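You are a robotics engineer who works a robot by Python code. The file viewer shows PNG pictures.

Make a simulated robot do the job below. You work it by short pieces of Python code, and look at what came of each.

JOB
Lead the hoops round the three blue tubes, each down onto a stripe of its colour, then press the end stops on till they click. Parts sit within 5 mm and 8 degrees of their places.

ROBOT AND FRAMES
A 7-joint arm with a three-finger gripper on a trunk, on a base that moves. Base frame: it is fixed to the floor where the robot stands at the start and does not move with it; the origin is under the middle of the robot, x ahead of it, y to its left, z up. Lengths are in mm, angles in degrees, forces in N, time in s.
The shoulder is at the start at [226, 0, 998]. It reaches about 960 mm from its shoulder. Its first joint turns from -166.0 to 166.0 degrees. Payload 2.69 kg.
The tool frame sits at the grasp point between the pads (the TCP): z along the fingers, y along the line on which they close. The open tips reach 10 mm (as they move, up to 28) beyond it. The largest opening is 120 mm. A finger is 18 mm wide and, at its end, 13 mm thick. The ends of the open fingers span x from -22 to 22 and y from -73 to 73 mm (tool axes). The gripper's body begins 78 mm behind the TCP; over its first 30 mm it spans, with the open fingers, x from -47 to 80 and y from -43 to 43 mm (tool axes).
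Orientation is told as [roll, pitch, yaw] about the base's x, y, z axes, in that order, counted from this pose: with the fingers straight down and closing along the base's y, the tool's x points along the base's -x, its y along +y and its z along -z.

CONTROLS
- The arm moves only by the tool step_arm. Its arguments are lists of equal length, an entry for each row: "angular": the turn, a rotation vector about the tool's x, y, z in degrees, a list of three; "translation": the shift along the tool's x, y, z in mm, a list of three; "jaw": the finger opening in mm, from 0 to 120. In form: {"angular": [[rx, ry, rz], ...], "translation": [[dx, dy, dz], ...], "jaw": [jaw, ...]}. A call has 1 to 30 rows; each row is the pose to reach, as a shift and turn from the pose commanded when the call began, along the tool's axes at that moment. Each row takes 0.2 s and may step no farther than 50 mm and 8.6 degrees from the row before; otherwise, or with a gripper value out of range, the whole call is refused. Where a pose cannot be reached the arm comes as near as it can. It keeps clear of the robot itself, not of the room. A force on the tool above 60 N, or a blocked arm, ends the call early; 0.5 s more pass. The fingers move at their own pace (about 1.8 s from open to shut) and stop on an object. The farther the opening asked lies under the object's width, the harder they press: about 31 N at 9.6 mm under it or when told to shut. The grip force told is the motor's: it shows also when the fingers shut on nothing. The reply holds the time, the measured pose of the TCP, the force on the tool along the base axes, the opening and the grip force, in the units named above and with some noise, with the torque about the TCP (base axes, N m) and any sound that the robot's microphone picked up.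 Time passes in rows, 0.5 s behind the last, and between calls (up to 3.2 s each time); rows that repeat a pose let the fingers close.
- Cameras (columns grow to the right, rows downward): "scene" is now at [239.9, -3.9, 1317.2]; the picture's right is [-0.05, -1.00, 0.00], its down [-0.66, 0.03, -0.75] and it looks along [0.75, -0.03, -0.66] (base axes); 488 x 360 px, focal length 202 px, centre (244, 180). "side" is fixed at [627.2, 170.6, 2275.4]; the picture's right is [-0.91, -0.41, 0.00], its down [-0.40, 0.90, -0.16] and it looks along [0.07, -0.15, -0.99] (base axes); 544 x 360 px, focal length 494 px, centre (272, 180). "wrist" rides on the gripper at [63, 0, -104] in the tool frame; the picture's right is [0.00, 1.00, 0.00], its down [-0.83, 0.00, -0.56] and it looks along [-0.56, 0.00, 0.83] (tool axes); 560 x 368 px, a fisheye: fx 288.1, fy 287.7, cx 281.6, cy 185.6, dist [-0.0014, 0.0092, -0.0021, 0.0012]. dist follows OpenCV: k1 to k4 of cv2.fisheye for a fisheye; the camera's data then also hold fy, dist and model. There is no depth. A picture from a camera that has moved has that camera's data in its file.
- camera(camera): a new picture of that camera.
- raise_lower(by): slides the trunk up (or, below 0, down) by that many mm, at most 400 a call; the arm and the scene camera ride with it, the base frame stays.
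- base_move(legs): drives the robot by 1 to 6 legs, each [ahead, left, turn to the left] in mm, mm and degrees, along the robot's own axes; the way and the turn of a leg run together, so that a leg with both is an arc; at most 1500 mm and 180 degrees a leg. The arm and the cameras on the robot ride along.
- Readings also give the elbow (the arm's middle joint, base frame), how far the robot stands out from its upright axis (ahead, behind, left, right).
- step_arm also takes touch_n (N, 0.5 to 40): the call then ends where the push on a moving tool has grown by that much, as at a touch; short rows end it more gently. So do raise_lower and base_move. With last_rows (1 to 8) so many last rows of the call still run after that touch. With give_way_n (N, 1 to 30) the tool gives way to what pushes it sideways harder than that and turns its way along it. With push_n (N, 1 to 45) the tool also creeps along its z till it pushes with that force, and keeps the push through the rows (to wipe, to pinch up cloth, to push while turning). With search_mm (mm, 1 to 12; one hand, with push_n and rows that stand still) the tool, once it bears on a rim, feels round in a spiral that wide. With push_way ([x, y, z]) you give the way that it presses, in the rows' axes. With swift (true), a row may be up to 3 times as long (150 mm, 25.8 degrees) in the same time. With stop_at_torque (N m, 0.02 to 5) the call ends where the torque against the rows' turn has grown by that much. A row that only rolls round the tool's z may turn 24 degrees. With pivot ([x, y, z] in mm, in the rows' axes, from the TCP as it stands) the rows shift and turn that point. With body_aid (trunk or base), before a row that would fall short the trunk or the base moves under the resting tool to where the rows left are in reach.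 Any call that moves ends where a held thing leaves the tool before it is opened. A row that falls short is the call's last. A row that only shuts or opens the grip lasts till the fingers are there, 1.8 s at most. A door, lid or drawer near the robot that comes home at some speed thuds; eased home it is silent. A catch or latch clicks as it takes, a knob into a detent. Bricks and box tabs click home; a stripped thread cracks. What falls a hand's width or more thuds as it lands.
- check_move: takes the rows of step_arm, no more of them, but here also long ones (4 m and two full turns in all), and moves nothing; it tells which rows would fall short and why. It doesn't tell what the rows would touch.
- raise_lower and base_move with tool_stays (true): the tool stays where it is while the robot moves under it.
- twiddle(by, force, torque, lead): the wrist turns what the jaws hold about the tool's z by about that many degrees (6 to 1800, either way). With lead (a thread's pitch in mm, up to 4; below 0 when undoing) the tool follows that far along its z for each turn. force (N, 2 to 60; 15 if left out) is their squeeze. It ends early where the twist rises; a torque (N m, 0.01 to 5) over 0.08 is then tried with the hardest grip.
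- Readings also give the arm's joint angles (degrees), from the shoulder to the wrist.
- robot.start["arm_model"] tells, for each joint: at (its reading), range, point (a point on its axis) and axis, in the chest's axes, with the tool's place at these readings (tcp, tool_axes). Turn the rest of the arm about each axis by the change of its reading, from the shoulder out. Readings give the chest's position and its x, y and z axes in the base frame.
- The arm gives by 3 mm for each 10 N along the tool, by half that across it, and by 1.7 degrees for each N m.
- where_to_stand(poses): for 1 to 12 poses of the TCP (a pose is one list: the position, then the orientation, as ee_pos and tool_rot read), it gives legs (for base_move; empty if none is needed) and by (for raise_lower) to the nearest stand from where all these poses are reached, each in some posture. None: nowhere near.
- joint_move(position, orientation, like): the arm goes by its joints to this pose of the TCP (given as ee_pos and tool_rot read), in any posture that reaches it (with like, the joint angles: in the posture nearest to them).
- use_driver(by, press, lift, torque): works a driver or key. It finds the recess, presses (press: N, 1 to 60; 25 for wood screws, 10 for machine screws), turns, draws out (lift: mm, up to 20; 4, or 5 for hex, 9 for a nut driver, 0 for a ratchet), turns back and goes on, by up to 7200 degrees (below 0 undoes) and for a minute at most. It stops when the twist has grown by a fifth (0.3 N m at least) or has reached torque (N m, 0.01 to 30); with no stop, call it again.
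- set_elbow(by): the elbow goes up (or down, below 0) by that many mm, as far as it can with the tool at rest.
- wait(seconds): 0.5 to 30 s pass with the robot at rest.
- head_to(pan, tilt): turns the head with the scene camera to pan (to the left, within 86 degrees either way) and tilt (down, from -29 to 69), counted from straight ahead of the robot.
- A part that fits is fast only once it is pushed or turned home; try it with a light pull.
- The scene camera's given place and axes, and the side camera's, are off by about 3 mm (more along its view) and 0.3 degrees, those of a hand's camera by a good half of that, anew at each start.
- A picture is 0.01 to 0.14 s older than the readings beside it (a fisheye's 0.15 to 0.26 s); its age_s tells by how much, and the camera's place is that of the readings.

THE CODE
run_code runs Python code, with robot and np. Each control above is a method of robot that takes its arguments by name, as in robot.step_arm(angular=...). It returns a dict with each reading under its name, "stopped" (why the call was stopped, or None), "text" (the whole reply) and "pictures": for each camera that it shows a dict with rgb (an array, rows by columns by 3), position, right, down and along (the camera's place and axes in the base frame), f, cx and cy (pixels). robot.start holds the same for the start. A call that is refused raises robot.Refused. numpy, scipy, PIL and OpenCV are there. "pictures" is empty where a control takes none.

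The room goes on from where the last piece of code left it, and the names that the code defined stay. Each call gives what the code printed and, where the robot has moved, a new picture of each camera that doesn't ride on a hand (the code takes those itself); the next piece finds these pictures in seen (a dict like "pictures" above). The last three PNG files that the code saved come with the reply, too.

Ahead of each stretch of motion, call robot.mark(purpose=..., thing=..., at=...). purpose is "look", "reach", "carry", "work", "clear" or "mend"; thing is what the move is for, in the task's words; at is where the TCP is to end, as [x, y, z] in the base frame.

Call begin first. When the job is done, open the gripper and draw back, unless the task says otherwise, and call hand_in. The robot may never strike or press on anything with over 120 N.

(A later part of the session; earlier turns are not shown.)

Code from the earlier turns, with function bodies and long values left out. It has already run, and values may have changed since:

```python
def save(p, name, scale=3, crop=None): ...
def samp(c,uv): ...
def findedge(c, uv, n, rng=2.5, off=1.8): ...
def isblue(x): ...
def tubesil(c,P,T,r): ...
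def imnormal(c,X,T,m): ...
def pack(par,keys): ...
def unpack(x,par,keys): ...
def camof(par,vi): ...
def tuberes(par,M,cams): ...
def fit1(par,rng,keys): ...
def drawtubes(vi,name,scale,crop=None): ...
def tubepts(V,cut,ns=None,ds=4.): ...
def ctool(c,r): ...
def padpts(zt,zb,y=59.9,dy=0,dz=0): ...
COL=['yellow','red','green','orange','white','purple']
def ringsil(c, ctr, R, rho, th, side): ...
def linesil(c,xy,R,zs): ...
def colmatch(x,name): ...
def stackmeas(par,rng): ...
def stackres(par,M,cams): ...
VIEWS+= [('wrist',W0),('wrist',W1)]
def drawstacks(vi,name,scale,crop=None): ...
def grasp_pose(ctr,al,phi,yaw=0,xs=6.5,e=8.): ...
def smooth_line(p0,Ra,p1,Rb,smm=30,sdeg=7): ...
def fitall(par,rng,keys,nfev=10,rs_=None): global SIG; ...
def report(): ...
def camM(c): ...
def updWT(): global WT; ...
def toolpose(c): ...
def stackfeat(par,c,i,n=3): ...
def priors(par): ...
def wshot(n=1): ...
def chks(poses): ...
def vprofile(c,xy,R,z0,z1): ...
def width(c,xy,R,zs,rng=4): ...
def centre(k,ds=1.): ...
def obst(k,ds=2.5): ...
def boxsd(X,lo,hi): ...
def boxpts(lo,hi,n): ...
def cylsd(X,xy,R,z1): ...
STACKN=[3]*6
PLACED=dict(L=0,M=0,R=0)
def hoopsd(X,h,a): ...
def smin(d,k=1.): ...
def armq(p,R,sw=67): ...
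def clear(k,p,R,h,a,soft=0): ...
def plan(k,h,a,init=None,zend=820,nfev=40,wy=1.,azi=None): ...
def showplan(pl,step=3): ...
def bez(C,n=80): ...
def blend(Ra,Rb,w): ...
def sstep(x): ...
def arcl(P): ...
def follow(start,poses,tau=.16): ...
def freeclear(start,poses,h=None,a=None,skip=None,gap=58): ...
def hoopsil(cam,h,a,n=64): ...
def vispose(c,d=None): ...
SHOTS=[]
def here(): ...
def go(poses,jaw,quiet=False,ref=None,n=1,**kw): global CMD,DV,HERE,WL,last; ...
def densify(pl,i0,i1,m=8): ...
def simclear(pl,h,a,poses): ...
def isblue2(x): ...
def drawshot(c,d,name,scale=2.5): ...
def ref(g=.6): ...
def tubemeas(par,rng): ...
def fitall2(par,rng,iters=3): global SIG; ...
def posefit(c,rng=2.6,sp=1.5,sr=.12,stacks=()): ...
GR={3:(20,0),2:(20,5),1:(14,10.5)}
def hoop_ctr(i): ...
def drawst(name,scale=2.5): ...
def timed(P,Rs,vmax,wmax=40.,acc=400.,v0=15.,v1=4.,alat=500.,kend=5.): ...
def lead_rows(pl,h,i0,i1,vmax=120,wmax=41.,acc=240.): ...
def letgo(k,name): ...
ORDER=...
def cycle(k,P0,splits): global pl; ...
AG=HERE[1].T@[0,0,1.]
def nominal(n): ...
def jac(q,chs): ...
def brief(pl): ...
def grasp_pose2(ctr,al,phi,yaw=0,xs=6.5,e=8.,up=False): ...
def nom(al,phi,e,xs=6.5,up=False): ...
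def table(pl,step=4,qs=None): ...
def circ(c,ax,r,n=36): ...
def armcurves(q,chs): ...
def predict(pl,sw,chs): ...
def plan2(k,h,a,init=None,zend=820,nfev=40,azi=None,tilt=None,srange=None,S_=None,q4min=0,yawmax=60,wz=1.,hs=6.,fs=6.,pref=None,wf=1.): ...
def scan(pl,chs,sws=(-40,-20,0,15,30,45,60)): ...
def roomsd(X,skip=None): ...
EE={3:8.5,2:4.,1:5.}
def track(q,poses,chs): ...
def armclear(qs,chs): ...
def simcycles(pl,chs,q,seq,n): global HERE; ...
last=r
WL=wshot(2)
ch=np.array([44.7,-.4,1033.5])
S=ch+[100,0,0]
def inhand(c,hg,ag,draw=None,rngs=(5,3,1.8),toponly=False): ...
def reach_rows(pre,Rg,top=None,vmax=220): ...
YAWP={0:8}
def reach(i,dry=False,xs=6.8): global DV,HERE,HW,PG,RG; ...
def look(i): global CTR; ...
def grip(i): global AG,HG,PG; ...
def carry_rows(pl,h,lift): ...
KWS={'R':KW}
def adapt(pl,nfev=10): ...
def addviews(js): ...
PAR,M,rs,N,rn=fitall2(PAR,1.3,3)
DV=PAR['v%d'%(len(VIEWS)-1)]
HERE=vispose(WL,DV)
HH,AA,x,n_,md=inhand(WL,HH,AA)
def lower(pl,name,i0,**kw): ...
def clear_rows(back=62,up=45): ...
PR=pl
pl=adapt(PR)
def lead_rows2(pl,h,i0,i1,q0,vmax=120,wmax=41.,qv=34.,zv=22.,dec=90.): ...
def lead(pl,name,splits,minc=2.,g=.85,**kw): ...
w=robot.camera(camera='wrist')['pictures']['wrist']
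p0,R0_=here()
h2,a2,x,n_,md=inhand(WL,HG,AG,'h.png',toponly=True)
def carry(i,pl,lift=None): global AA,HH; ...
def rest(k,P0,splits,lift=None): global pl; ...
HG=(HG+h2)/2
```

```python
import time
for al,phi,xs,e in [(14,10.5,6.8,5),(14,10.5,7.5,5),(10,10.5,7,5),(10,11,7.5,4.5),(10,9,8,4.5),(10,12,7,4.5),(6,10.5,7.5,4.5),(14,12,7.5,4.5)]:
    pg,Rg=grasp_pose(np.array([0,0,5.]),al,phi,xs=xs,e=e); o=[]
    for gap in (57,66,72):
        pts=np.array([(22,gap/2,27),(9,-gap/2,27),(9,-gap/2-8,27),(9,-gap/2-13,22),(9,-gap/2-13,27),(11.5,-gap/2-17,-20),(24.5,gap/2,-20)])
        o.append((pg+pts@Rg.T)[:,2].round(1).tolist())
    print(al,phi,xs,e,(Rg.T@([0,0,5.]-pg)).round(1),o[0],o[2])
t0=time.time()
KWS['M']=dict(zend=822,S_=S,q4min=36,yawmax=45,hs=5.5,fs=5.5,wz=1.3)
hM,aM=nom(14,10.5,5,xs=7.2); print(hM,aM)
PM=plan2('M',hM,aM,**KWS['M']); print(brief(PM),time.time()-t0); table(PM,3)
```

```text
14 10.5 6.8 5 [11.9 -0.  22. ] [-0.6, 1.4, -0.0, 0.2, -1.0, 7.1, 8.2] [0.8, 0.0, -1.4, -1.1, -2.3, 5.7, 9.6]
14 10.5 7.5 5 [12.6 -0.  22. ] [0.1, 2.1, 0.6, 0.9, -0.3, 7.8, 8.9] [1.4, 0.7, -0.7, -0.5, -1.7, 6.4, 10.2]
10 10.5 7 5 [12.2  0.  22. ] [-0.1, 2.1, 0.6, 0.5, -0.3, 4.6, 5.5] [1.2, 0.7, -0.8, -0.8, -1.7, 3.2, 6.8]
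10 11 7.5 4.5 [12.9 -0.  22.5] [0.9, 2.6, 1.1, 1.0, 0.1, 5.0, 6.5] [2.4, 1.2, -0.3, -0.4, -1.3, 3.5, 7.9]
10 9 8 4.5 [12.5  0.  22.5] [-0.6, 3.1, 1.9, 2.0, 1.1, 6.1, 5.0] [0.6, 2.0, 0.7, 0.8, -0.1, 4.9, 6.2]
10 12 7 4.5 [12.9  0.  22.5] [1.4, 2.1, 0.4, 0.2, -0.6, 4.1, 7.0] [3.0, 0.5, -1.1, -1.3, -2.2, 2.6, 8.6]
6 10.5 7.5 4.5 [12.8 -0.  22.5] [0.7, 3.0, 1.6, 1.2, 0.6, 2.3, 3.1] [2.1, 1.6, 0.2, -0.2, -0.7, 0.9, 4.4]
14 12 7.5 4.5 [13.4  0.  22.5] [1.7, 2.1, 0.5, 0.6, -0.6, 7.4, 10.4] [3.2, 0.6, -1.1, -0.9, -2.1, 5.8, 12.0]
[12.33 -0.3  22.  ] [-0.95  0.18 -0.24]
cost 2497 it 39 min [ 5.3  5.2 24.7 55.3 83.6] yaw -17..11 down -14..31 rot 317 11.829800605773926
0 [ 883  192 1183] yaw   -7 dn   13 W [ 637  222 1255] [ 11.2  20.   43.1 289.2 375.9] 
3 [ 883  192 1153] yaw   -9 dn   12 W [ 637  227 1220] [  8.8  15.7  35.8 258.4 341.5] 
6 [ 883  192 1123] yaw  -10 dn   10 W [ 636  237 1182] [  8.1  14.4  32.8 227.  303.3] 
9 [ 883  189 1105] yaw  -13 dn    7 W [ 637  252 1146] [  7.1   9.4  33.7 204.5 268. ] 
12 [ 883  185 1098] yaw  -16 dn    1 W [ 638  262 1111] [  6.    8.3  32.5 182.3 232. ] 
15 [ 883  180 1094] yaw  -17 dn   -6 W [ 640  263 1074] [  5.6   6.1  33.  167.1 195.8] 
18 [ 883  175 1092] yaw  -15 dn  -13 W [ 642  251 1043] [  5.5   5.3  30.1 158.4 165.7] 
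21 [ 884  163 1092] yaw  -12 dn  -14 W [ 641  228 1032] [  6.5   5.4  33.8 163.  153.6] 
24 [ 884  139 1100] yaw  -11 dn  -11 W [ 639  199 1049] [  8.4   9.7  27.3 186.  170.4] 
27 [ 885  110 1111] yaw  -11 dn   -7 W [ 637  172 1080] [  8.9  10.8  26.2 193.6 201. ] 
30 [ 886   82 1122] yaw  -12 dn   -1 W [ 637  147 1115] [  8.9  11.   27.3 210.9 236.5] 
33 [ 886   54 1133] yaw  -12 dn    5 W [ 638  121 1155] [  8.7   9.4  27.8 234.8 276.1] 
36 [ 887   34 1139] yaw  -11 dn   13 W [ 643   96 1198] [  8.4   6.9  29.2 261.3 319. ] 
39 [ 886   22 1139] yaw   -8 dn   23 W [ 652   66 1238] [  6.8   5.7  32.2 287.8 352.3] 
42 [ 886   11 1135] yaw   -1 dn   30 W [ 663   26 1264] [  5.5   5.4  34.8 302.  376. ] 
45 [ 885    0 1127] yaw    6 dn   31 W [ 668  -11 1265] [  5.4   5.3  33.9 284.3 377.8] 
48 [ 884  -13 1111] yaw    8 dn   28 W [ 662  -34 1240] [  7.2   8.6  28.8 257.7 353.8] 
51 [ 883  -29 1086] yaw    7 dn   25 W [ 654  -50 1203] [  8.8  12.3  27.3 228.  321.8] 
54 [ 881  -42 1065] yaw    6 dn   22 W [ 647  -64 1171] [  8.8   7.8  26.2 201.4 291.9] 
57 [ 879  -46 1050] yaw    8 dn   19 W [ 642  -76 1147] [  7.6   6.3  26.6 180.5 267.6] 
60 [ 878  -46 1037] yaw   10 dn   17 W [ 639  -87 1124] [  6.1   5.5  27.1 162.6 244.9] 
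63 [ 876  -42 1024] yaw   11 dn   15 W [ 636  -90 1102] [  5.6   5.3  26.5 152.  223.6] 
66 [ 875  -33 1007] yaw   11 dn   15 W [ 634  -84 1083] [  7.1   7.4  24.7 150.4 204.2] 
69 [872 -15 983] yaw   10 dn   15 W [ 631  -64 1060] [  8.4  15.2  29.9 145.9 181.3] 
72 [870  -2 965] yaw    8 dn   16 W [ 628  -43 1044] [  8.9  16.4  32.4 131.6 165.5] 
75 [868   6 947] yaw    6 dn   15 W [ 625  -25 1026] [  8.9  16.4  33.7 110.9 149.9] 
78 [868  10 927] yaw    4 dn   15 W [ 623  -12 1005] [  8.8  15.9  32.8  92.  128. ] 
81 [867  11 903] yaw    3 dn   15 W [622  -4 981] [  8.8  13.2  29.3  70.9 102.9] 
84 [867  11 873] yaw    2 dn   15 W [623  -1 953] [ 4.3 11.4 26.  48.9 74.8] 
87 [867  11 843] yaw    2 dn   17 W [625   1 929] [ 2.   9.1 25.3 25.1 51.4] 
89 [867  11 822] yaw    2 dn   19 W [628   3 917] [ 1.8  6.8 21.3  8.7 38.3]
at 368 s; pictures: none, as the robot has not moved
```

```python
GR[1]=(12,10.5); EE[1]=5.; XS={1:8.4}
hM,aM=nom(12,10.5,5,xs=8.4); print(hM,aM)
KWS['M']=dict(zend=820,S_=S,q4min=36,yawmax=45,hs=6,fs=6,wz=1.3)
PM=plan2('M',hM,aM,**KWS['M']); print(brief(PM)); 
out=simcycles(PM,ch,last['joint angles'],[COL.index(c) for c in ORDER['M']],1)
table(PM,4)
q=out[0][1][-1]
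for sp in [(0,30,58,83),(0,33,54,83),(0,28,52,83)]:
    qq=q
    for i0,i1 in zip(sp[:-1],sp[1:]):
        for qv,zv in ((26,16),(30,19),(34,22),(38,25)):
            ps,qs,cl,err=lead_rows2(PM,hM,i0,i1,qq,qv=qv,zv=zv)
            if len(ps)<=30: break
        qq=qs[-1]; print(i0,i1,len(ps),qv,cl.round(1),round(err,1),qq.round(),armclear(qs[::6],ch).min().round())
reach(2,dry=True,xs=8.4)
```

```text
[13.57 -0.3  22.  ] [-0.96  0.18 -0.2 ]
cost 2719 it 39 min [ 5.7  5.7 19.3 50.9 75.5] yaw -20..18 down -27..39 rot 341
gre peg [  59   64 -117  139  -24  -83   96] tip [ 15  95 -63  84  17 -86  71] end [ 54  65 -88 104   6 -53  72] err [0. 0. 0.] lim [2] arm clr 49.0
ora peg [  87   54 -119  141  -22  -61   80] tip [ 13  91 -59  84  13 -87  68] end [ 54  65 -88 104   6 -53  72] err [0. 0. 0.] lim [2] arm clr 24.0
pur peg [ 111   60 -111  133    3  -29   63] tip [ 18 100 -69  84  24 -84  78] end [ 54  65 -88 104   6 -53  72] err [0. 0. 0.] lim [2] arm clr 40.0
red peg [  43   53 -109  132  -28  -91   89] tip [ 11  87 -53  84   8 -88  63] end [ 53  57 -82 104   6 -54  62] err [0. 0. 0.] lim [] arm clr 49.0
yel peg [ 24  45 -97 122 -32 -95  84] tip [  7  83 -47  84   2 -88  58] end [ 50  47 -72 104   5 -55  50] err [0. 0. 0.] lim [] arm clr 49.0
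whi peg [ 119   35 -118  139    6  -42   37] tip [  8  85 -49  84   5 -88  60] end [ 51  51 -76 104   5 -55  55] err [0. 0. 0.] lim [] arm clr 49.0
0 [ 883  192 1183] yaw   -8 dn   11 W [ 636  226 1247] [ 11.2  20.8  43.1 286.2 368.3] 
4 [ 883  192 1143] yaw  -11 dn    9 W [ 635  236 1199] [  8.7  14.6  34.6 244.7 320.5] 
8 [ 883  191 1109] yaw  -15 dn    5 W [ 637  257 1143] [  7.6  10.2  36.5 207.2 264.9] 
12 [ 883  185 1098] yaw  -19 dn   -5 W [ 642  276 1086] [  6.    8.5  35.6 172.5 206.7] 
16 [ 883  179 1093] yaw  -19 dn  -18 W [ 653  270 1022] [  5.9   6.4  19.3 146.  143.5] 
20 [ 883  168 1091] yaw  -12 dn  -27 W [659 231 981] [  6.2   5.9  24.  135.1 103. ] 
24 [ 884  140 1100] yaw   -8 dn  -21 W [ 648  186 1008] [  8.2  10.   28.5 164.8 128.8] 
28 [ 885  103 1114] yaw   -8 dn  -10 W [ 637  153 1068] [  8.9  11.   27.3 190.  190.3] 
32 [ 886   66 1129] yaw  -10 dn    2 W [ 635  123 1137] [  8.8  10.3  29.1 224.  257.7] 
36 [ 887   36 1139] yaw   -9 dn   17 W [ 645   89 1212] [  8.3   7.5  31.9 267.  331.4] 
40 [ 886   19 1138] yaw   -1 dn   32 W [ 670   37 1277] [  6.5   6.1  37.6 310.4 382. ] 
44 [ 885    5 1132] yaw   14 dn   39 W [ 693  -31 1299] [  5.8   5.9  37.4 301.6 395. ] 
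48 [ 885  -10 1115] yaw   18 dn   34 W [ 684  -67 1267] [  6.8   7.3  32.7 267.5 363.9] 
52 [ 882  -32 1081] yaw   14 dn   26 W [ 662  -80 1207] [  8.9  11.2  28.  224.  317.3] 
56 [ 880  -45 1057] yaw   12 dn   20 W [ 648  -90 1159] [  8.3   7.2  28.2 189.1 280.6] 
60 [ 878  -46 1040] yaw   13 dn   16 W [ 640 -101 1122] [  6.2   6.   29.5 160.4 243.2] 
64 [ 876  -41 1022] yaw   13 dn   12 W [ 635 -102 1089] [  5.7   5.8  28.8 144.2 211.3] 
68 [873 -24 996] yaw   11 dn   12 W [ 630  -81 1062] [  8.   12.9  28.1 142.1 183.2] 
72 [870  -4 968] yaw    8 dn   13 W [ 626  -49 1038] [  8.8  16.   32.8 131.3 159.9] 
76 [868   7 945] yaw    6 dn   13 W [ 622  -23 1016] [  8.8  16.4  34.7 105.  140.3] 
80 [867  11 918] yaw    3 dn   13 W [620  -7 989] [  8.7  15.2  32.9  81.1 111.6] 
84 [868  11 881] yaw    2 dn   13 W [620  -1 953] [ 7.  11.3 27.4 50.9 75.5] 
88 [867  11 840] yaw    2 dn   16 W [624   3 925] [ 1.9  8.9 25.7 22.7 47.3] 
90 [867  11 821] yaw    1 dn   19 W [628   4 916] [ 1.6  7.2 21.1  8.2 37.3] 
0 30 25 26 [  5.5   5.5  19.5 135.  103.9] 0.0 [  32.  123. -109.  101.   18.  -70.   15.] 114.0
30 58 24 26 [  5.3   5.9  26.9 173.9 222.5] 0.0 [ 61.  95. -79. 100.  53. -39.  40.] 235.0
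58 83 15 26 [ 5.1  6.  27.2 57.9 84.3] 0.0 [ 54.  65. -82. 108.   6. -54.  73.] 96.0
0 33 27 26 [  5.5   5.5  19.5 135.1 103.9] 0.0 [  37.  124. -102.   99.   32.  -64.    4.] 114.0
33 54 20 26 [  5.3   5.9  27.4 204.4 276.4] 0.0 [ 59. 104. -81.  95.  66. -40.  26.] 288.0
54 83 16 26 [ 5.   6.1 27.2 57.9 84.3] 0.0 [ 54.  65. -82. 108.   6. -54.  73.] 96.0
0 28 24 26 [  5.5   5.5  19.5 135.  103.9] 0.0 [  28.  119. -112.  100.    9.  -75.   19.] 114.0
28 52 23 26 [  5.3   5.9  27.3 190.  190.3] 0.0 [ 57. 107. -80.  92.  74. -42.  16.] 202.0
52 83 17 26 [ 5.   6.1 27.2 57.9 84.3] 0.0 [ 54.  65. -82. 108.   6. -54.  73.] 96.0
green 905 13 {'hand_tube': 29.4, 'body_room': 18.5, 'wrist_room': 77.6, 'fing_room': 7.6, 'q4': 142.5, 'q6min': 23.5, 'q6max': 82.5} every row is in reach [  59.   65. -115.  140.  -22.  -84.   95.] 143.0 83.0
at 368 s; pictures: scene, side
```

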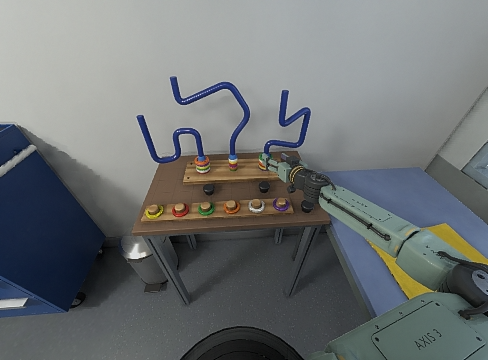

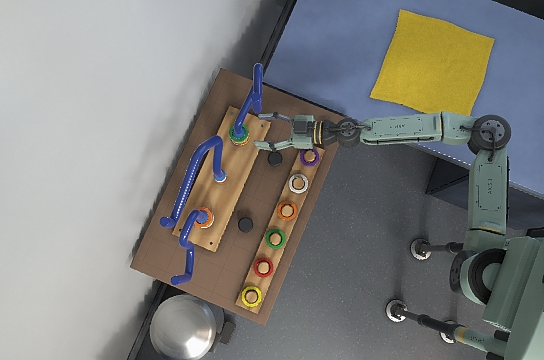

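```python
print(len(VIEWS),len(SHOTS))
for j,(w_,dv,ne) in enumerate(SHOTS):
    p,R=vispose(w_,dv); print(j,p.round().astype(int).tolist(),ne,end=' | ')
```

```text
32 94
0 [823, 268, 879] 20 | 1 [840, 228, 934] 241 | 2 [852, 147, 902] 249 | 3 [855, 144, 833] 203 | 4 [795, 159, 872] 500 | 5 [628, -68, 856] 615 | 6 [633, -69, 828] 567 | 7 [802, 310, 1096] 257 | 8 [835, 229, 905] 222 | 9 [847, 146, 901] 264 | 10 [847, 146, 843] 218 | 11 [787, 162, 883] 574 | 12 [625, 111, 855] 764 | 13 [631, 110, 829] 579 | 14 [808, 311, 1095] 251 | 15 [836, 229, 905] 215 | 16 [849, 146, 902] 264 | 17 [849, 146, 852] 234 | 18 [790, 160, 885] 576 | 19 [620, 291, 856] 855 | 20 [628, 292, 831] 727 | 21 [807, 313, 1099] 248 | 22 [840, 230, 899] 190 | 23 [852, 146, 905] 259 | 24 [853, 145, 863] 230 | 25 [795, 157, 883] 545 | 26 [631, -158, 858] 738 | 27 [637, -159, 829] 629 | 28 [802, 310, 1097] 254 | 29 [837, 228, 904] 212 | 30 [850, 146, 903] 264 | 31 [850, 146, 871] 252 | 32 [791, 160, 885] 583 | 33 [626, 22, 859] 712 | 34 [632, 20, 827] 583 | 35 [802, 310, 1093] 270 | 36 [632, 21, 852] 698 | 37 [630, 22, 827] 607 | 38 [632, 22, 829] 612 | 39 [806, 310, 1095] 255 | 40 [837, 230, 903] 207 | 41 [849, 146, 903] 269 | 42 [849, 147, 883] 269 | 43 [789, 159, 893] 590 | 44 [631, -161, 831] 752 | 45 [630, -161, 820] 661 | 46 [801, -172, 1169] 221 | 47 [819, -214, 1037] 368 | 48 [852, -285, 967] 592 | 49 [849, -195, 916] 237 | 50 [848, -136, 899] 298 | 51 [852, -137, 844] 267 | 52 [795, -158, 886] 538 | 53 [617, 288, 834] 742 | 54 [622, 288, 819] 663 | 55 [803, -169, 1167] 218 | 56 [823, -229, 1051] 253 | 57 [855, -283, 936] 600 | 58 [852, -136, 900] 300 | 59 [853, -136, 841] 263 | 60 [796, -158, 886] 535 | 61 [621, 201, 832] 821 | 62 [624, 201, 821] 774 | 63 [803, -170, 1169] 213 | 64 [827, -228,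 1050] 257 | 65 [855, -282, 939] 589 | 66 [852, -135, 900] 307 | 67 [853, -136, 851] 265 | 68 [796, -158, 893] 556 | 69 [626, 20, 831] 702 | 70 [626, 22, 819] 616 | 71 [803, -169, 1167] 220 | 72 [822, -229, 1051] 284 | 73 [854, -283, 937] 600 | 74 [849, -137, 900] 302 | 75 [851, -136, 860] 310 | 76 [795, -157, 893] 551 | 77 [628, -71, 833] 732 | 78 [629, -71, 819] 676 | 79 [799, -170, 1166] 223 | 80 [825, -229, 1054] 246 | 81 [855, -283, 938] 610 | 82 [851, -135, 898] 294 | 83 [852, -136, 871] 312 | 84 [794, -156, 893] 576 | 85 [623, 110, 831] 872 | 86 [625, 110, 818] 811 | 87 [625, 110, 828] 838 | 88 [800, -170, 1166] 222 | 89 [825, -230, 1054] 240 | 90 [854, -283, 935] 612 | 91 [850, -135, 899] 293 | 92 [851, -137, 879] 309 | 93 [795, -155, 895] 539 |
at 368 s; pictures: none, as the robot has not moved
```

```python
t0=time.time()
PAR_old={k:(v.copy() if hasattr(v,'copy') else v) for k,v in PAR.items()}
addviews([56,57,69,73,76,86,93])
p_,M_,r1_,N_,r2_=fitall2(PAR,2.0,iters=2)
print(time.time()-t0)
for k in 'LMR': print(k,(p_['V'+k]-PAR_old['V'+k]).round(1).tolist(),'sig',SIG['V'+k].max(0).round(2))
print(p_['VM'].round(1)); print((p_['cwrist']-PAR_old['cwrist']).round(2),(p_['P']-PAR_old['P']).round(1).tolist(),p_['H'],PAR_old['H'])
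```

```text
40.81759738922119
L [[-0.2, -0.0, -0.0], [-0.2, -0.1, 0.1], [-0.3, -0.1, 0.1], [-0.2, -0.1, 0.1], [-0.3, -0.0, 0.1], [-0.3, -0.0, 0.0]] sig [0.39 0.22 1.  ]
M [[-0.1, -0.0, -0.0], [-0.1, -0.0, 0.2], [-0.3, 0.1, 0.1], [-0.3, 0.1, 0.1], [-0.3, -0.0, 0.2], [-0.3, -0.0, 0.0]] sig [0.37 0.25 1.  ]
R [[-0.4, 0.1, 0.0], [-0.4, 0.1, 0.2], [-0.5, 0.2, 0.1], [-0.4, 0.1, 0.3], [-0.4, 0.0, 0.2], [-0.4, 0.0, 0.0]] sig [0.38 0.26 1.  ]
[[ 883.   191.6 1170. ]
 [ 883.   191.6 1079.9]
 [ 887.    11.9 1149.7]
 [ 878.6  -58.2 1040.2]
 [ 867.    11.3  949.9]
 [ 867.    11.3  876. ]]
[ 0.02  0.03 -0.05  0.02 -0.01 -0.04] [[-0.4, -0.2], [-0.5, -0.1], [-0.4, -0.1], [-0.6, 0.0], [-0.5, -0.0], [-0.5, 0.1]] [ 28.88  19.92 792.07   9.85   1.28  14.22 817.35] [ 28.98  20.08 792.    10.     1.25  14.24 816.9 ]
at 368 s; pictures: none, as the robot has not moved
```

```python
p_['H']=PAR_old['H']; PAR=p_
if hasattr(clear,'O'): del clear.O
KWS['M']=dict(zend=820,S_=S,q4min=36,yawmax=45,hs=5.6,fs=5.6,wz=1.3)
PM=plan2('M',hM,aM,**KWS['M']); print(brief(PM),len(PM['c']))
def grip(i):
    global HG,AG,PG
    p0,Ra=here(); PG=CTR-RG@(HW+[0,-.3,0]); C=bez([p0,np.r_[PG[:2],p0[2]-4],PG],20); ps=timed(C,blend(Ra,RG,np.linspace(0,1,20)),30,v0=20,v1=8,acc=150,kend=5)[0]
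    robot.mark(purpose='reach',thing=COL[i]+' hoop',at=PG.round().tolist())
    r=go(ps+[(PG,RG)],[72]*len(ps)+[47],ref=ref(1.),n=2)
    p,R=here(); AG=R.T@[0,0,1.]; HG,_,x,n_,md=inhand(WL,R.T@(CTR-p),AG,'pre.png',toponly=True); print('  in hand',HG.round(1),'wanted',HW.round(1),n_,round(md,2))
    assert not r['stopped'] and 54<r['finger_gap']<61 and np.linalg.norm(r['contact_force'])<15
    assert -4<HG[0]-HW[0]<2.6 and HG[2]<26.5,'grip off'
reach(2,xs=8.4)
```

```text
cost 2707 it 39 min [ 5.3  5.3 24.6 50.9 74.9] yaw -18..12 down -21..34 rot 328 91
green 905 13 {'hand_tube': 29.2, 'body_room': 18.6, 'wrist_room': 77.6, 'fing_room': 7.6, 'q4': 142.5, 'q6min': 23.5, 'q6max': 82.5} every row is in reach [  59.   65. -115.  140.  -22.  -84.   95.] 143.0 83.0
t 371.2 p [623.3 107.1 825.7] err [-2.6 -0.6  0.1] [-0.4  0.1  0.3] vis [ 1.1 -0.4  0.5] 841 F [-0.7, 0.0, 0.0] M [0.02, 0.02, -0.03] gap 72.1 0.0 q [58, 69, -117, 140, -22, -85, 99]  
  hoop off model [ 1.4 -0.3  0.5] 42 0.13 picture minus readings [-0.1  1.3  0. ]
at 371 s; pictures: scene, side, pre.png
```

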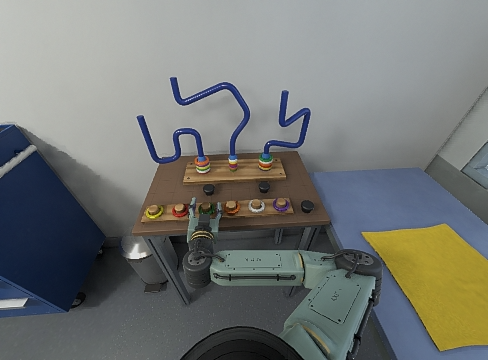

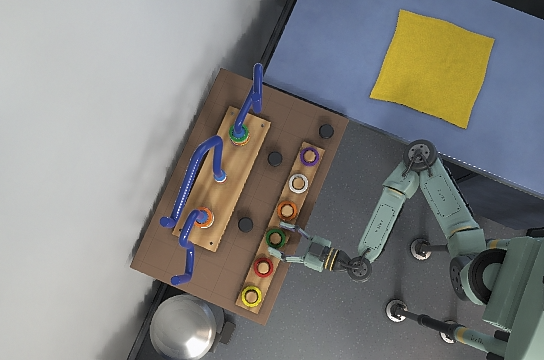

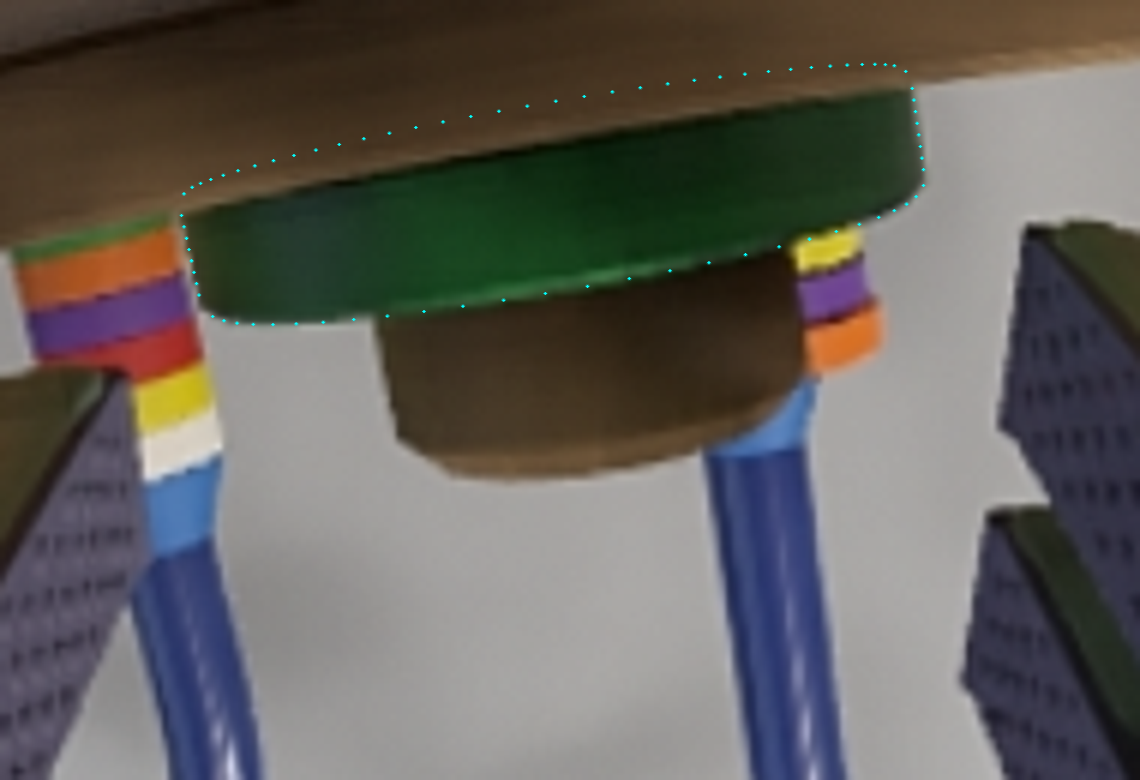

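```python
grip(2)
```

```text
t 373.0 p [626.7 107.3 813.9] err [-0.6 -0.4 -1.4] [ 0.1  0.  -0. ] vis [-0.   0.1  0. ] 820 F [-0.2, -0.1, 0.3] M [0.0, 0.04, -0.02] gap 56.2 24.4 q [58, 68, -118, 139, -23, -84, 100]  
  in hand [12.   0.  22.2] wanted [13.6 -0.  22. ] 30 0.23
at 373 s; pictures: scene, side, pre.png
```

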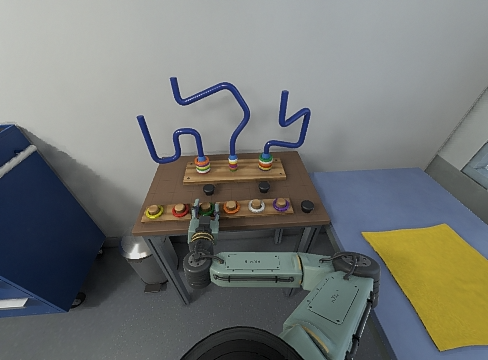

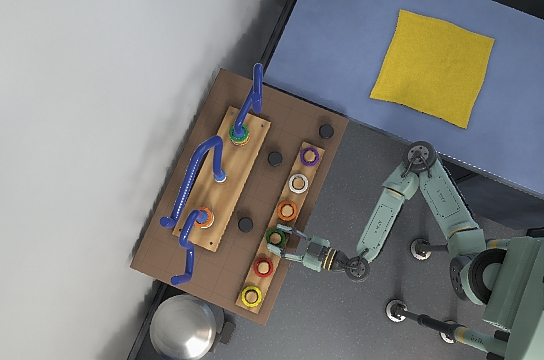

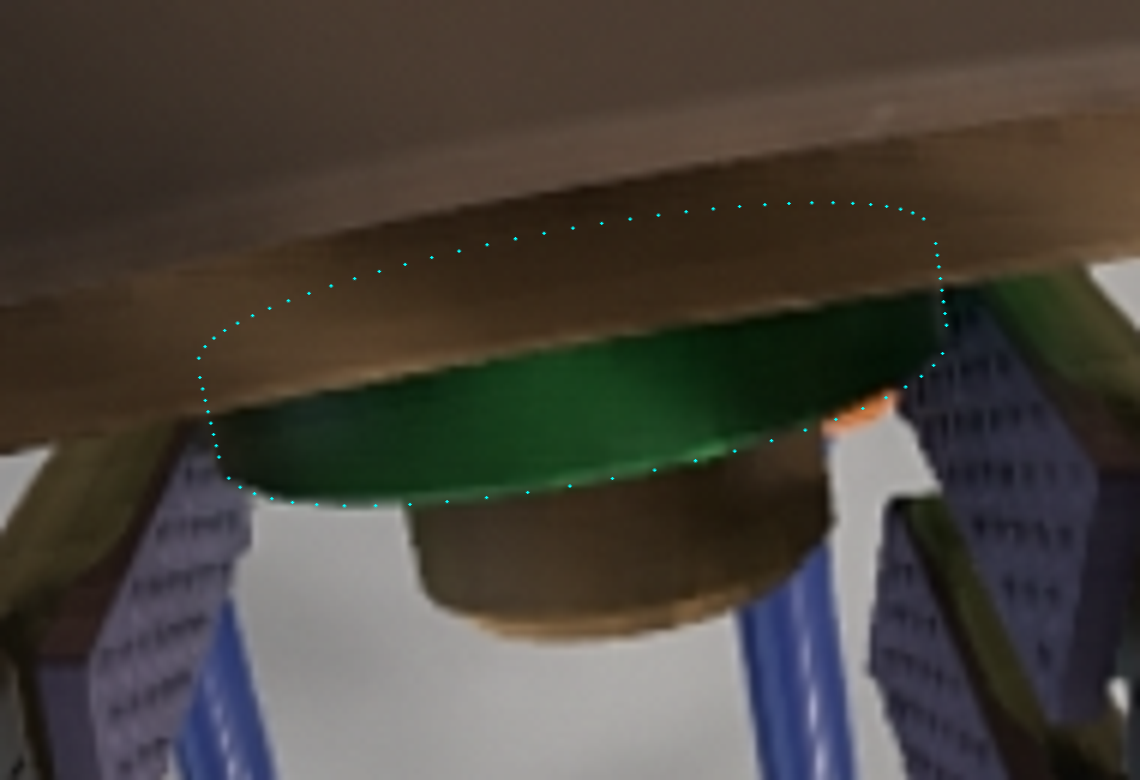

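```python
x,md=carry(2,PM); drawshot(WL,DV,'w.png')
```

```text
18 {'hand_tube': 19.9, 'body_room': 27.1, 'wrist_room': 105.0, 'fing_room': -0.1, 'hoop_tube': 3.9, 'q4': 141.8, 'q6min': 81.1, 'q6max': 98.3} every row is in reach [ 17.  97. -65.  85.  20. -85.  74.] 142.0
t 377.0 p [ 863.9  191.3 1199.5] err [ 0.4 -1.   0. ] [ 0.1 -0.2  0.1] vis [ 0.4 -0.1 -0.4] 160 F [-0.5, 0.3, 0.0] M [0.01, -0.01, 0.0] gap 56.2 24.6 q [17, 97, -66, 85, 21, -84, 74]  
  in hand [12.4 -0.3 21.1] [ 0.4  0.  -1.1 -0.3 -0.1] 76 0.21 axis off plan 0.4
at 377 s; pictures: scene, side, h.png, w.png
```

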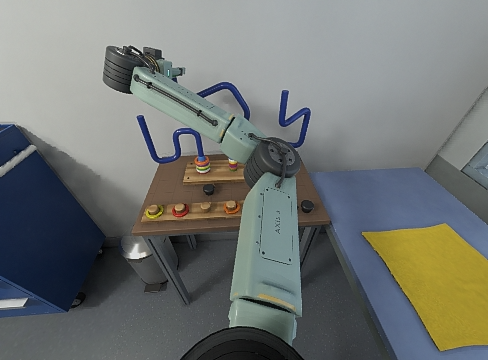

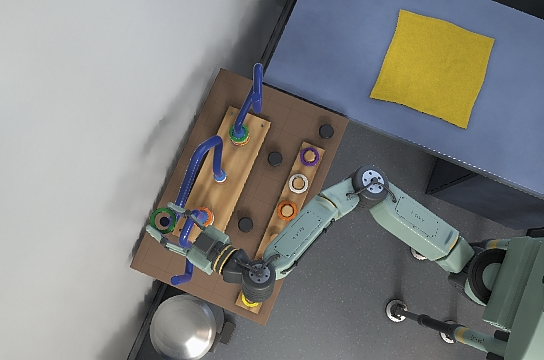

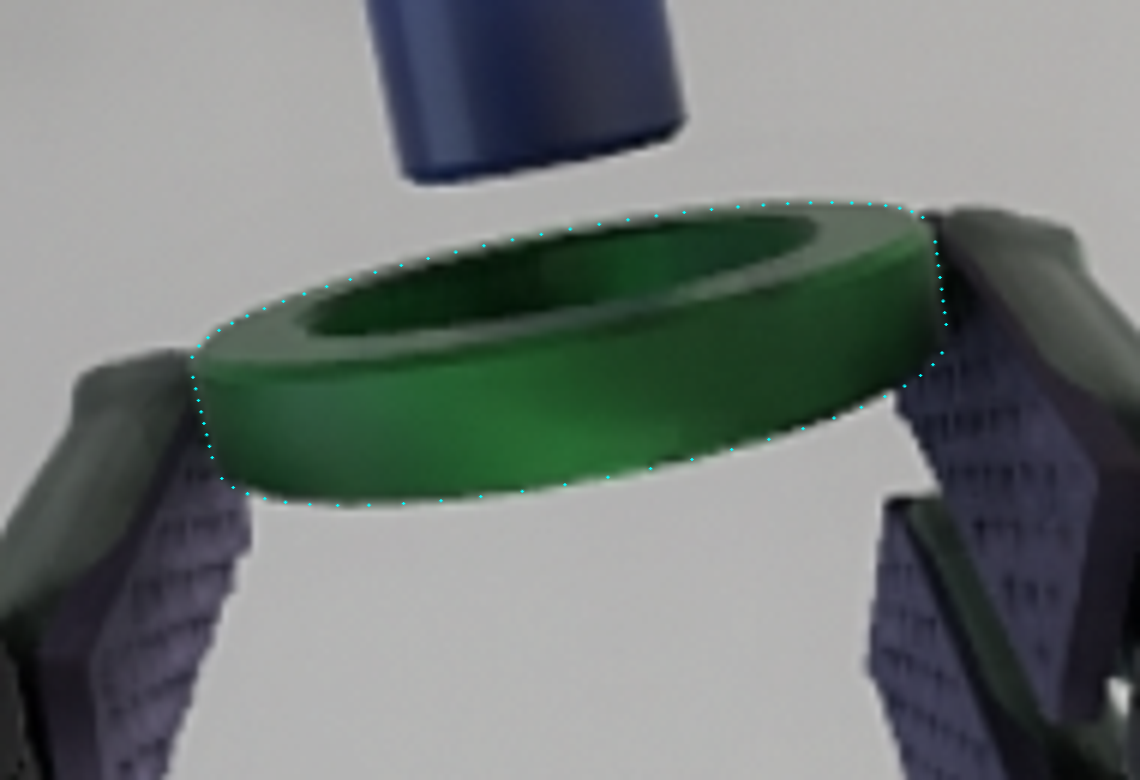

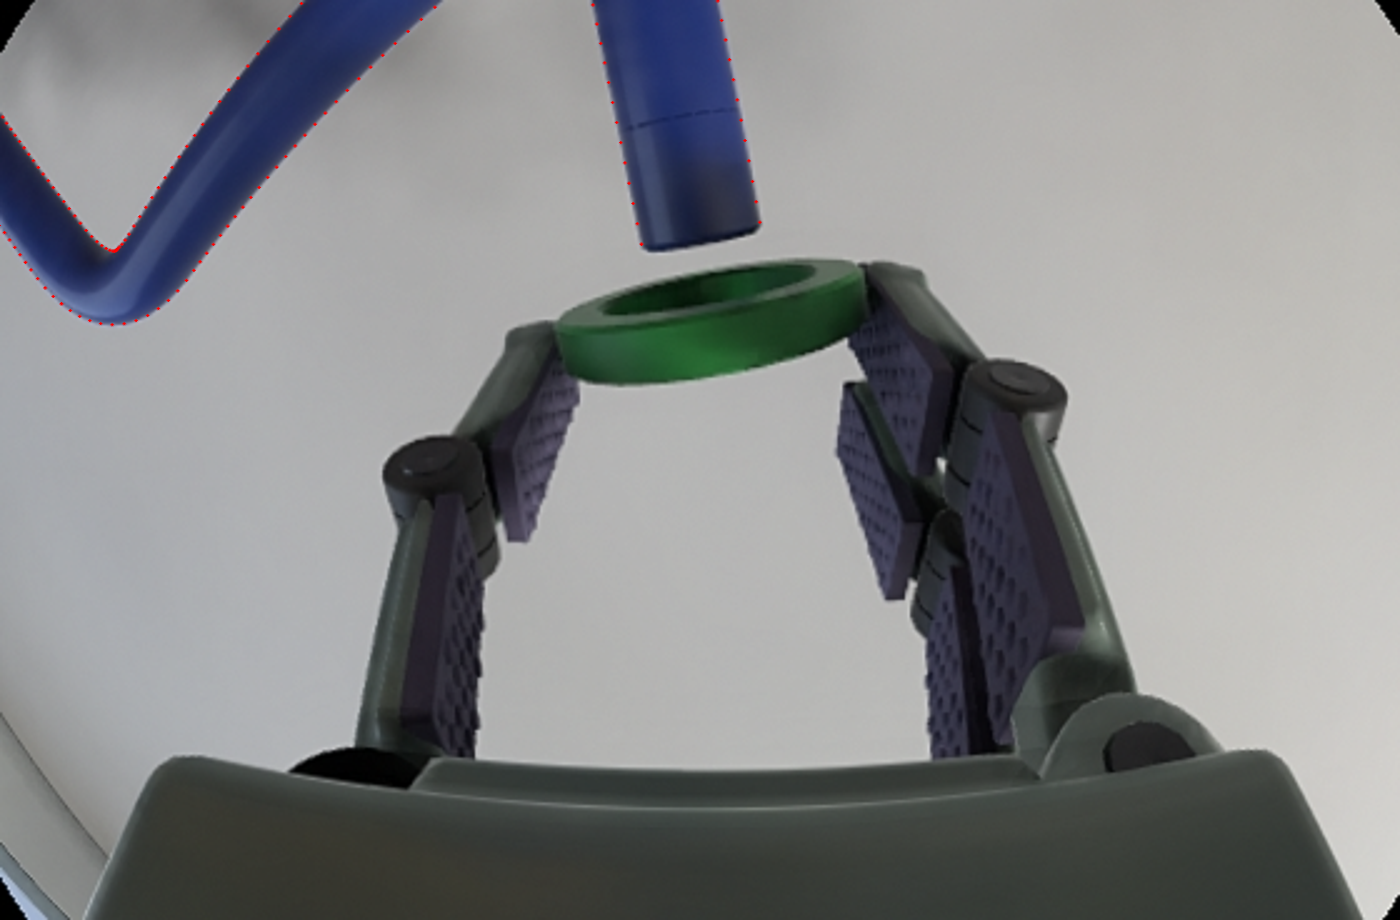

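```python
pl=adapt(PM); print(brief(pl)); lead(pl,'green',(0,29)); drawshot(WL,DV,'w.png')
```

```text
cost 2530 it 9 min [ 5.4  5.3 24.2 50.1 74.8] yaw -18..12 down -20..34 rot 328
lead 0 29 23 26 [  5.4   5.1  24.3 148.1 129.3] every row is in reach [  29  123 -112  100   18  -72   17] 140
t 381.8 p [ 865.6  110.  1112.9] err [-1.1  0.8 -0.8] [-0.2 -0.2 -0.3] vis [-0.3  1.4 -0.3] 151 F [-0.4, 0.3, -0.3] M [0.01, -0.02, 0.02] gap 56.2 24.8 q [33, 108, -97, 101, 8, -76, 2]  
   slip [-0.3 -0.2  0.8  0.5  0. ] 60 0.2
at 382 s; pictures: scene, side, w.png
```

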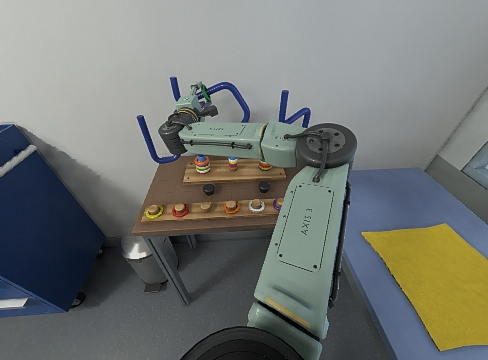

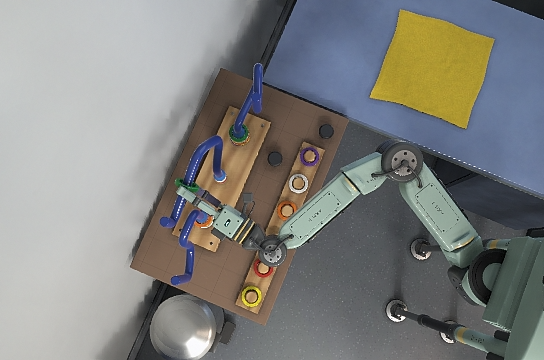

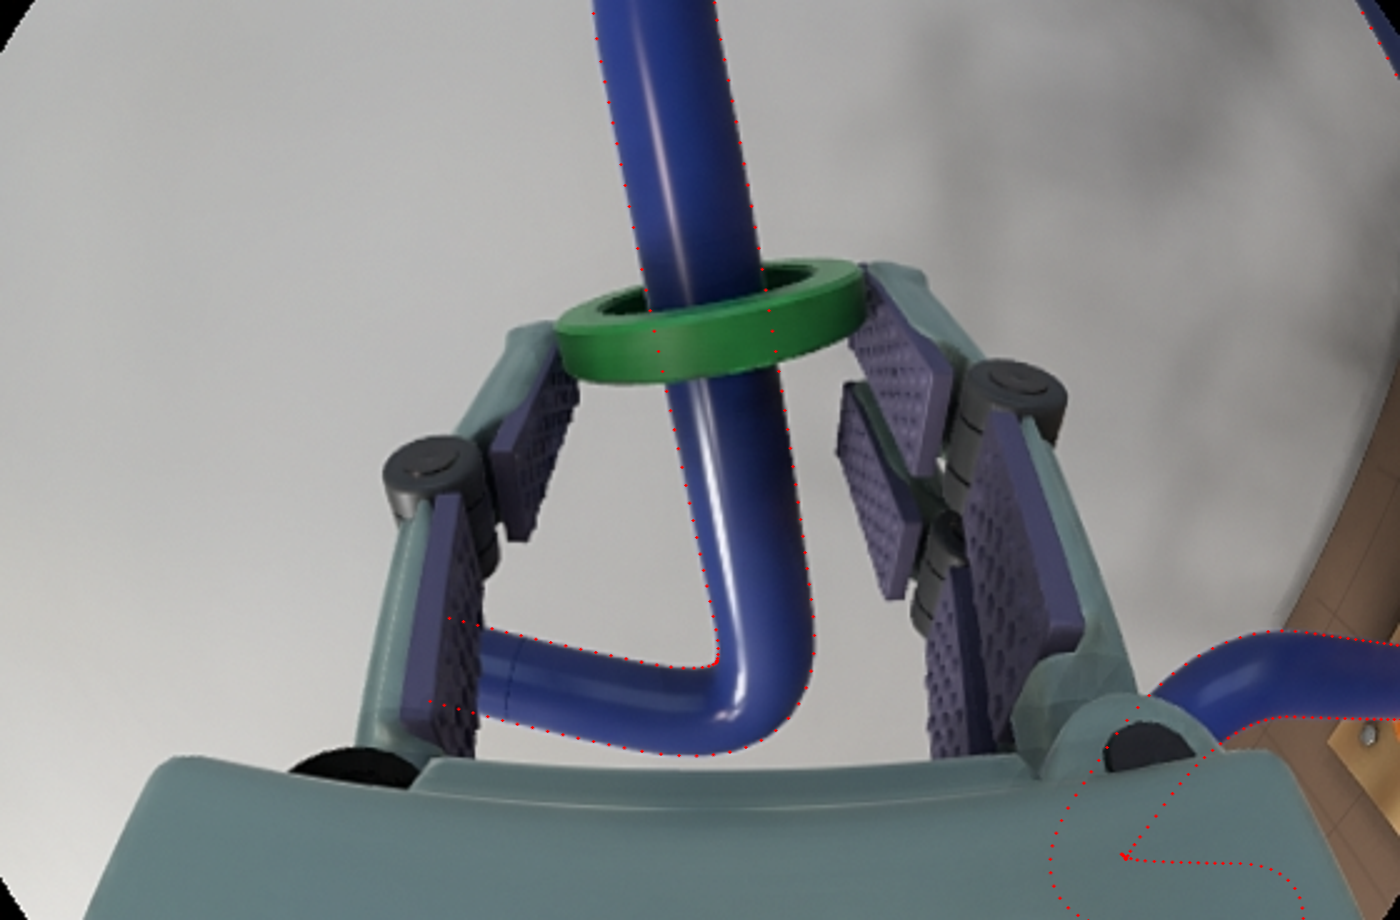

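```python
lead(pl,'green',(29,53,83)); lower(pl,'green',83); letgo('M','green'); print(STACKN,PLACED)
```

```text
lead 29 53 20 30 [  4.9   5.5  26.9 200.5 214.6] every row is in reach [ 53  90 -67  96  55 -56  18] 227
t 386.2 p [ 866.8  -37.  1092.3] err [ 0.8 -1.6  0.2] [-0.1  0.4  0.2] vis [-1.   0.5  0.4] 264 F [-0.3, -0.3, 0.5] M [0.01, 0.0, 0.02] gap 56.2 24.2 q [52, 86, -64, 96, 53, -59, 15]  
   slip [ 0.1 -0.1  0.3  0.3  0.1] 61 0.25
lead 53 83 17 30 [ 5.1  5.6 25.7 57.  83.5] every row is in reach [ 50  51 -69 108   6 -55  54] 81
t 390.1 p [849.5  10.4 906.8] err [ 0.1  2.2 -0.5] [ 0.6 -0.1 -0. ] vis [ 0.1 -0.8 -1. ] 289 F [-0.1, 0.0, 0.1] M [0.0, -0.03, -0.02] gap 56.2 24.4 q [50, 50, -69, 108, 6, -55, 55]  
   slip [ 0.1 -0.1  0.1  0.4  0.1] 67 0.22
lower to 820.6 8 [ 1.6  6.9 19.9  8.1 38.6] every row is in reach
t 392.1 p [851.4  10.3 839.3] err [0.3 0.8 0.2] [ 0.2 -0.1 -0.2] vis [-0.9 -0.8 -0.2] 190 F [1.3, -0.3, -0.1] M [-0.01, -0.04, -0.02] gap 56.2 24.5 q [51, 50, -74, 104, 6, -55, 53]  
   hoop at [0.3 0.8 0.2]
t 394.0 p [789.    7.4 883.6] err [-0.5 -1.3 -0.7] [-0.6  0.2  0. ] vis [-0.1 -0.4 -0. ] 443 F [-0.4, -0.6, -0.8] M [0.0, -0.01, 0.01] gap 71.6 0.1 q [57, 49, -75, 119, 8, -66, 51]  
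[1, 1, 0, 1, 1, 1] {'L': 6, 'M': 1, 'R': 6}
at 394 s; pictures: scene, side, w.png
```

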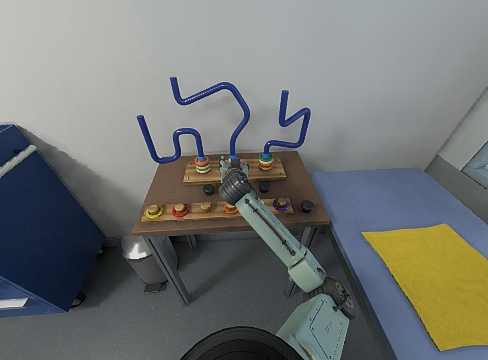

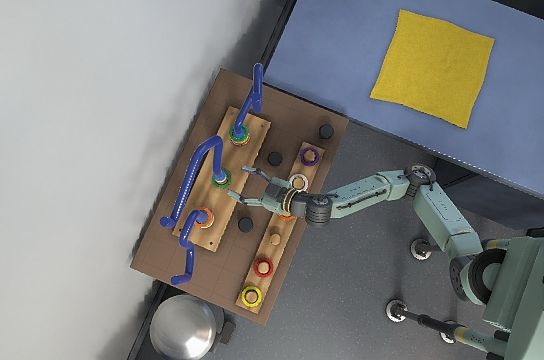

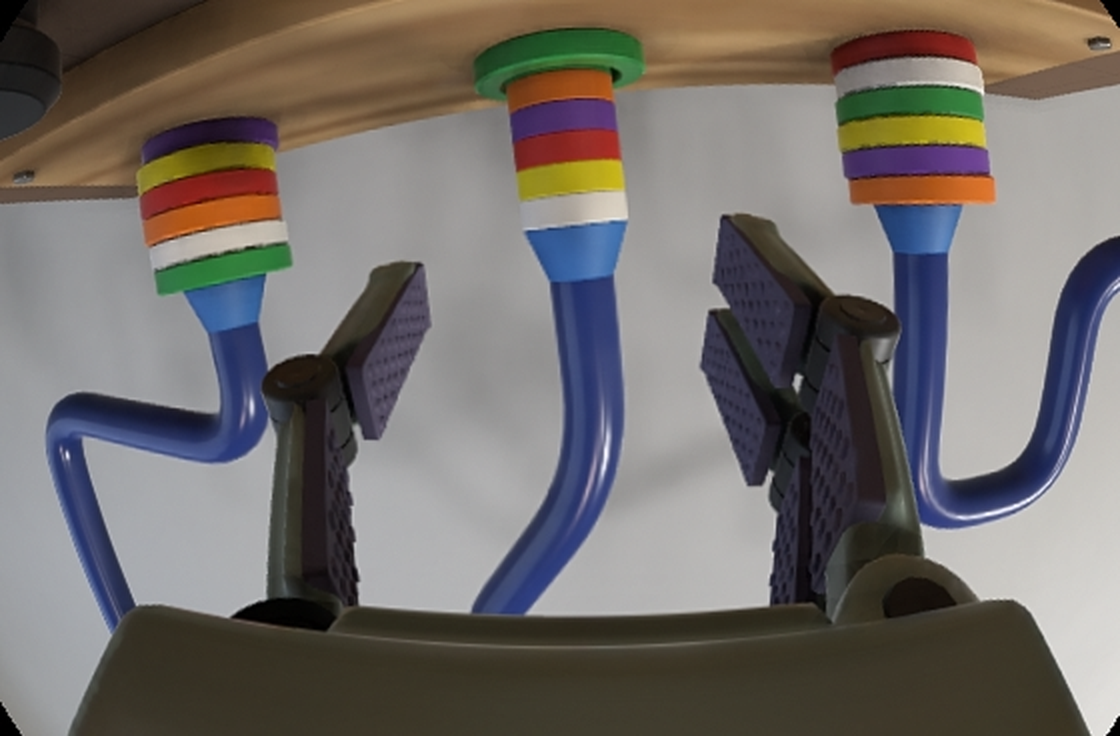

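```python
def reach(i,dry=False,xs=8.4):
    global PG,RG,DV,HERE,HW
    n=STACKN[i]; PG,RG=grasp_pose(hoop_ctr(i),*GR[n],yaw=YAWP.get(i,0),xs=xs,e=EE[n]); HW=RG.T@(hoop_ctr(i)-PG); pre=PG+[0,0,11]
    for top in (905,925,945,970):
        ps=reach_rows(pre,RG,top); fc=freeclear(here(),ps,gap=72)
        if min(fc['body_room'],fc['wrist_room'])>12 and fc['fing_room']>4: break
    tx=chks(ps+[(PG,RG)]); qs=track(last['joint angles'],ps+[(PG,RG)],ch); ac=armclear(qs,ch).min(); print(COL[i],top,len(ps),fc,tx,qs[-1].round(),qs[:,3].max().round(),ac.round())
    assert min(fc['hand_tube'],fc['body_room'],fc['wrist_room'])>5 and fc['fing_room']>4 and 'every' in tx and ac>15
    if dry: return
    robot.mark(purpose='reach',thing=COL[i]+' hoop',at=PG.round().tolist())
    r=go(ps,72,n=2,ref=ref()); assert not r['stopped']; look(i)
def cycle(k,P0,splits):
    global pl
    name=ORDER[k][PLACED[k]]; i=COL.index(name)
    reach(i); grip(i); x,md=carry(i,P0)
    assert np.abs(x[:3]).max()<3 and md<.5 and 9<HH[0]<16, 'check grip'
    pl=adapt(P0); lead(pl,name,splits); lower(pl,name,splits[-1]); letgo(k,name)
cycle('M',PM,(0,29,53,83)); print(STACKN,PLACED)
```

```text
orange 905 10 {'hand_tube': 42.6, 'body_room': 22.5, 'wrist_room': 90.2, 'fing_room': 7.5, 'q4': 143.7, 'q6min': 62.7, 'q6max': 68.3} every row is in reach [ 102.   36. -122.  141.  -16.  -54.   56.] 145.0 69.0
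t 396.2 p [628.7  17.  827.1] err [ 0.8 -0.6  1.4] [-0.3  0.2  0.2] vis [0.9 0.5 0.5] 580 F [-0.7, 0.3, -0.6] M [0.0, 0.02, -0.01] gap 71.6 0.1 q [100, 37, -119, 142, -14, -56, 56]  
  hoop off model [ 1.  -1.3  0.6] 42 0.11 picture minus readings [ 0.  -0.2  0.3]
t 398.1 p [628.7  17.1 813.7] err [-0.2  0.5 -1.5] [ 0.2  0.1 -0.3] vis [ 0.3  0.5 -0.4] 548 F [0.7, 0.3, -0.3] M [0.0, -0.01, -0.01] gap 56.0 24.9 q [101, 37, -122, 141, -17, -54, 58]  
  in hand [12.5 -0.3 21.3] wanted [13.6 -0.  22. ] 30 0.41
19 {'hand_tube': 20.2, 'body_room': 25.2, 'wrist_room': 103.2, 'fing_room': -0.3, 'hoop_tube': 4.5, 'q4': 144.5, 'q6min': 63.6, 'q6max': 96.3} every row is in reach [  7.  83. -47.  85.   3. -88.  57.] 145.0
t 402.2 p [ 862.   190.7 1201.1] err [-2.4 -1.3  1.3] [ 0.3 -0.3  0.2] vis [ 0.3 -0.6 -0.4] 157 F [0.8, 0.0, -0.6] M [-0.04, 0.01, -0.02] gap 56.0 24.7 q [9, 84, -48, 86, 4, -88, 59]  
  in hand [12.3 -0.3 21.6] [-0.2 -0.   0.3 -0.4 -0.2] 76 0.18 axis off plan 0.6
lead 0 29 23 26 [  5.2   5.2  24.5 148.5 129.5] every row is in reach [ 34 103 -93 100   6 -76  -3] 140
t 407.3 p [ 866.8  107.9 1113.8] err [ 0.5 -1.3  0.2] [ 0.  -0.  -0.1] vis [ 0.2 -1.9  0.8] 155 F [-0.4, -0.6, 0.5] M [0.01, 0.0, 0.01] gap 56.0 25.2 q [34, 103, -92, 101, 6, -76, -3]  
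   slip [-0.1  0.   0.3  0.2 -0. ] 59 0.21
lead 29 53 20 30 [  5.    5.5  27.2 200.7 214.5] every row is in reach [ 51  84 -61  96  52 -61  14] 212
t 411.5 p [ 865.6  -35.  1092.8] err [0.2 0.6 0.6] [-0.3  0.2  0.2] vis [0.4 0.4 1.2] 258 F [-0.9, 0.2, -0.4] M [-0.01, -0.02, 0.03] gap 56.0 25.1 q [51, 85, -62, 96, 53, -61, 14]  
   slip [-0.   0.1  0.3  0.1  0. ] 63 0.2
lead 53 83 17 30 [ 5.1  5.6 26.1 57.5 83.8] every row is in reach [ 49  49 -67 108   6 -56  53] 79
t 415.2 p [848.5   8.1 908.3] err [-0.4 -0.1  1. ] [ 0.3  0.  -0.3] vis [0.7 0.8 0.6] 293 F [0.8, 0.1, 0.0] M [0.0, 0.01, -0.03] gap 56.0 24.3 q [50, 50, -68, 108, 6, -56, 54]  
   slip [ 0.1  0.   0.2  0.2 -0. ] 63 0.17
lower to 820.6 8 [ 1.6  6.8 20.2  8.1 38.8] every row is in reach
t 417.1 p [850.4   9.7 839.8] err [-0.3  0.2  0.6] [ 0.1 -0.3  0.1] vis [-0.5  0.7  0.2] 197 F [0.7, 0.0, -1.0] M [0.0, 0.03, 0.07] gap 56.0 25.1 q [50, 48, -72, 104, 6, -56, 50]  
   hoop at [-0.1  0.3  0.7]
t 418.9 p [789.7   7.8 882.3] err [ 1.3 -0.1 -2.5] [-0.3  0.2 -0.1] vis [ 0.4 -3.2  1.1] 438 F [-0.2, -0.6, 0.2] M [0.01, 0.0, -0.01] gap 71.7 0.1 q [57, 47, -74, 119, 8, -66, 49]  
[1, 1, 0, 0, 1, 1] {'L': 6, 'M': 2, 'R': 6}
at 419 s; pictures: scene, side, pre.png, h.png, w.png
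```

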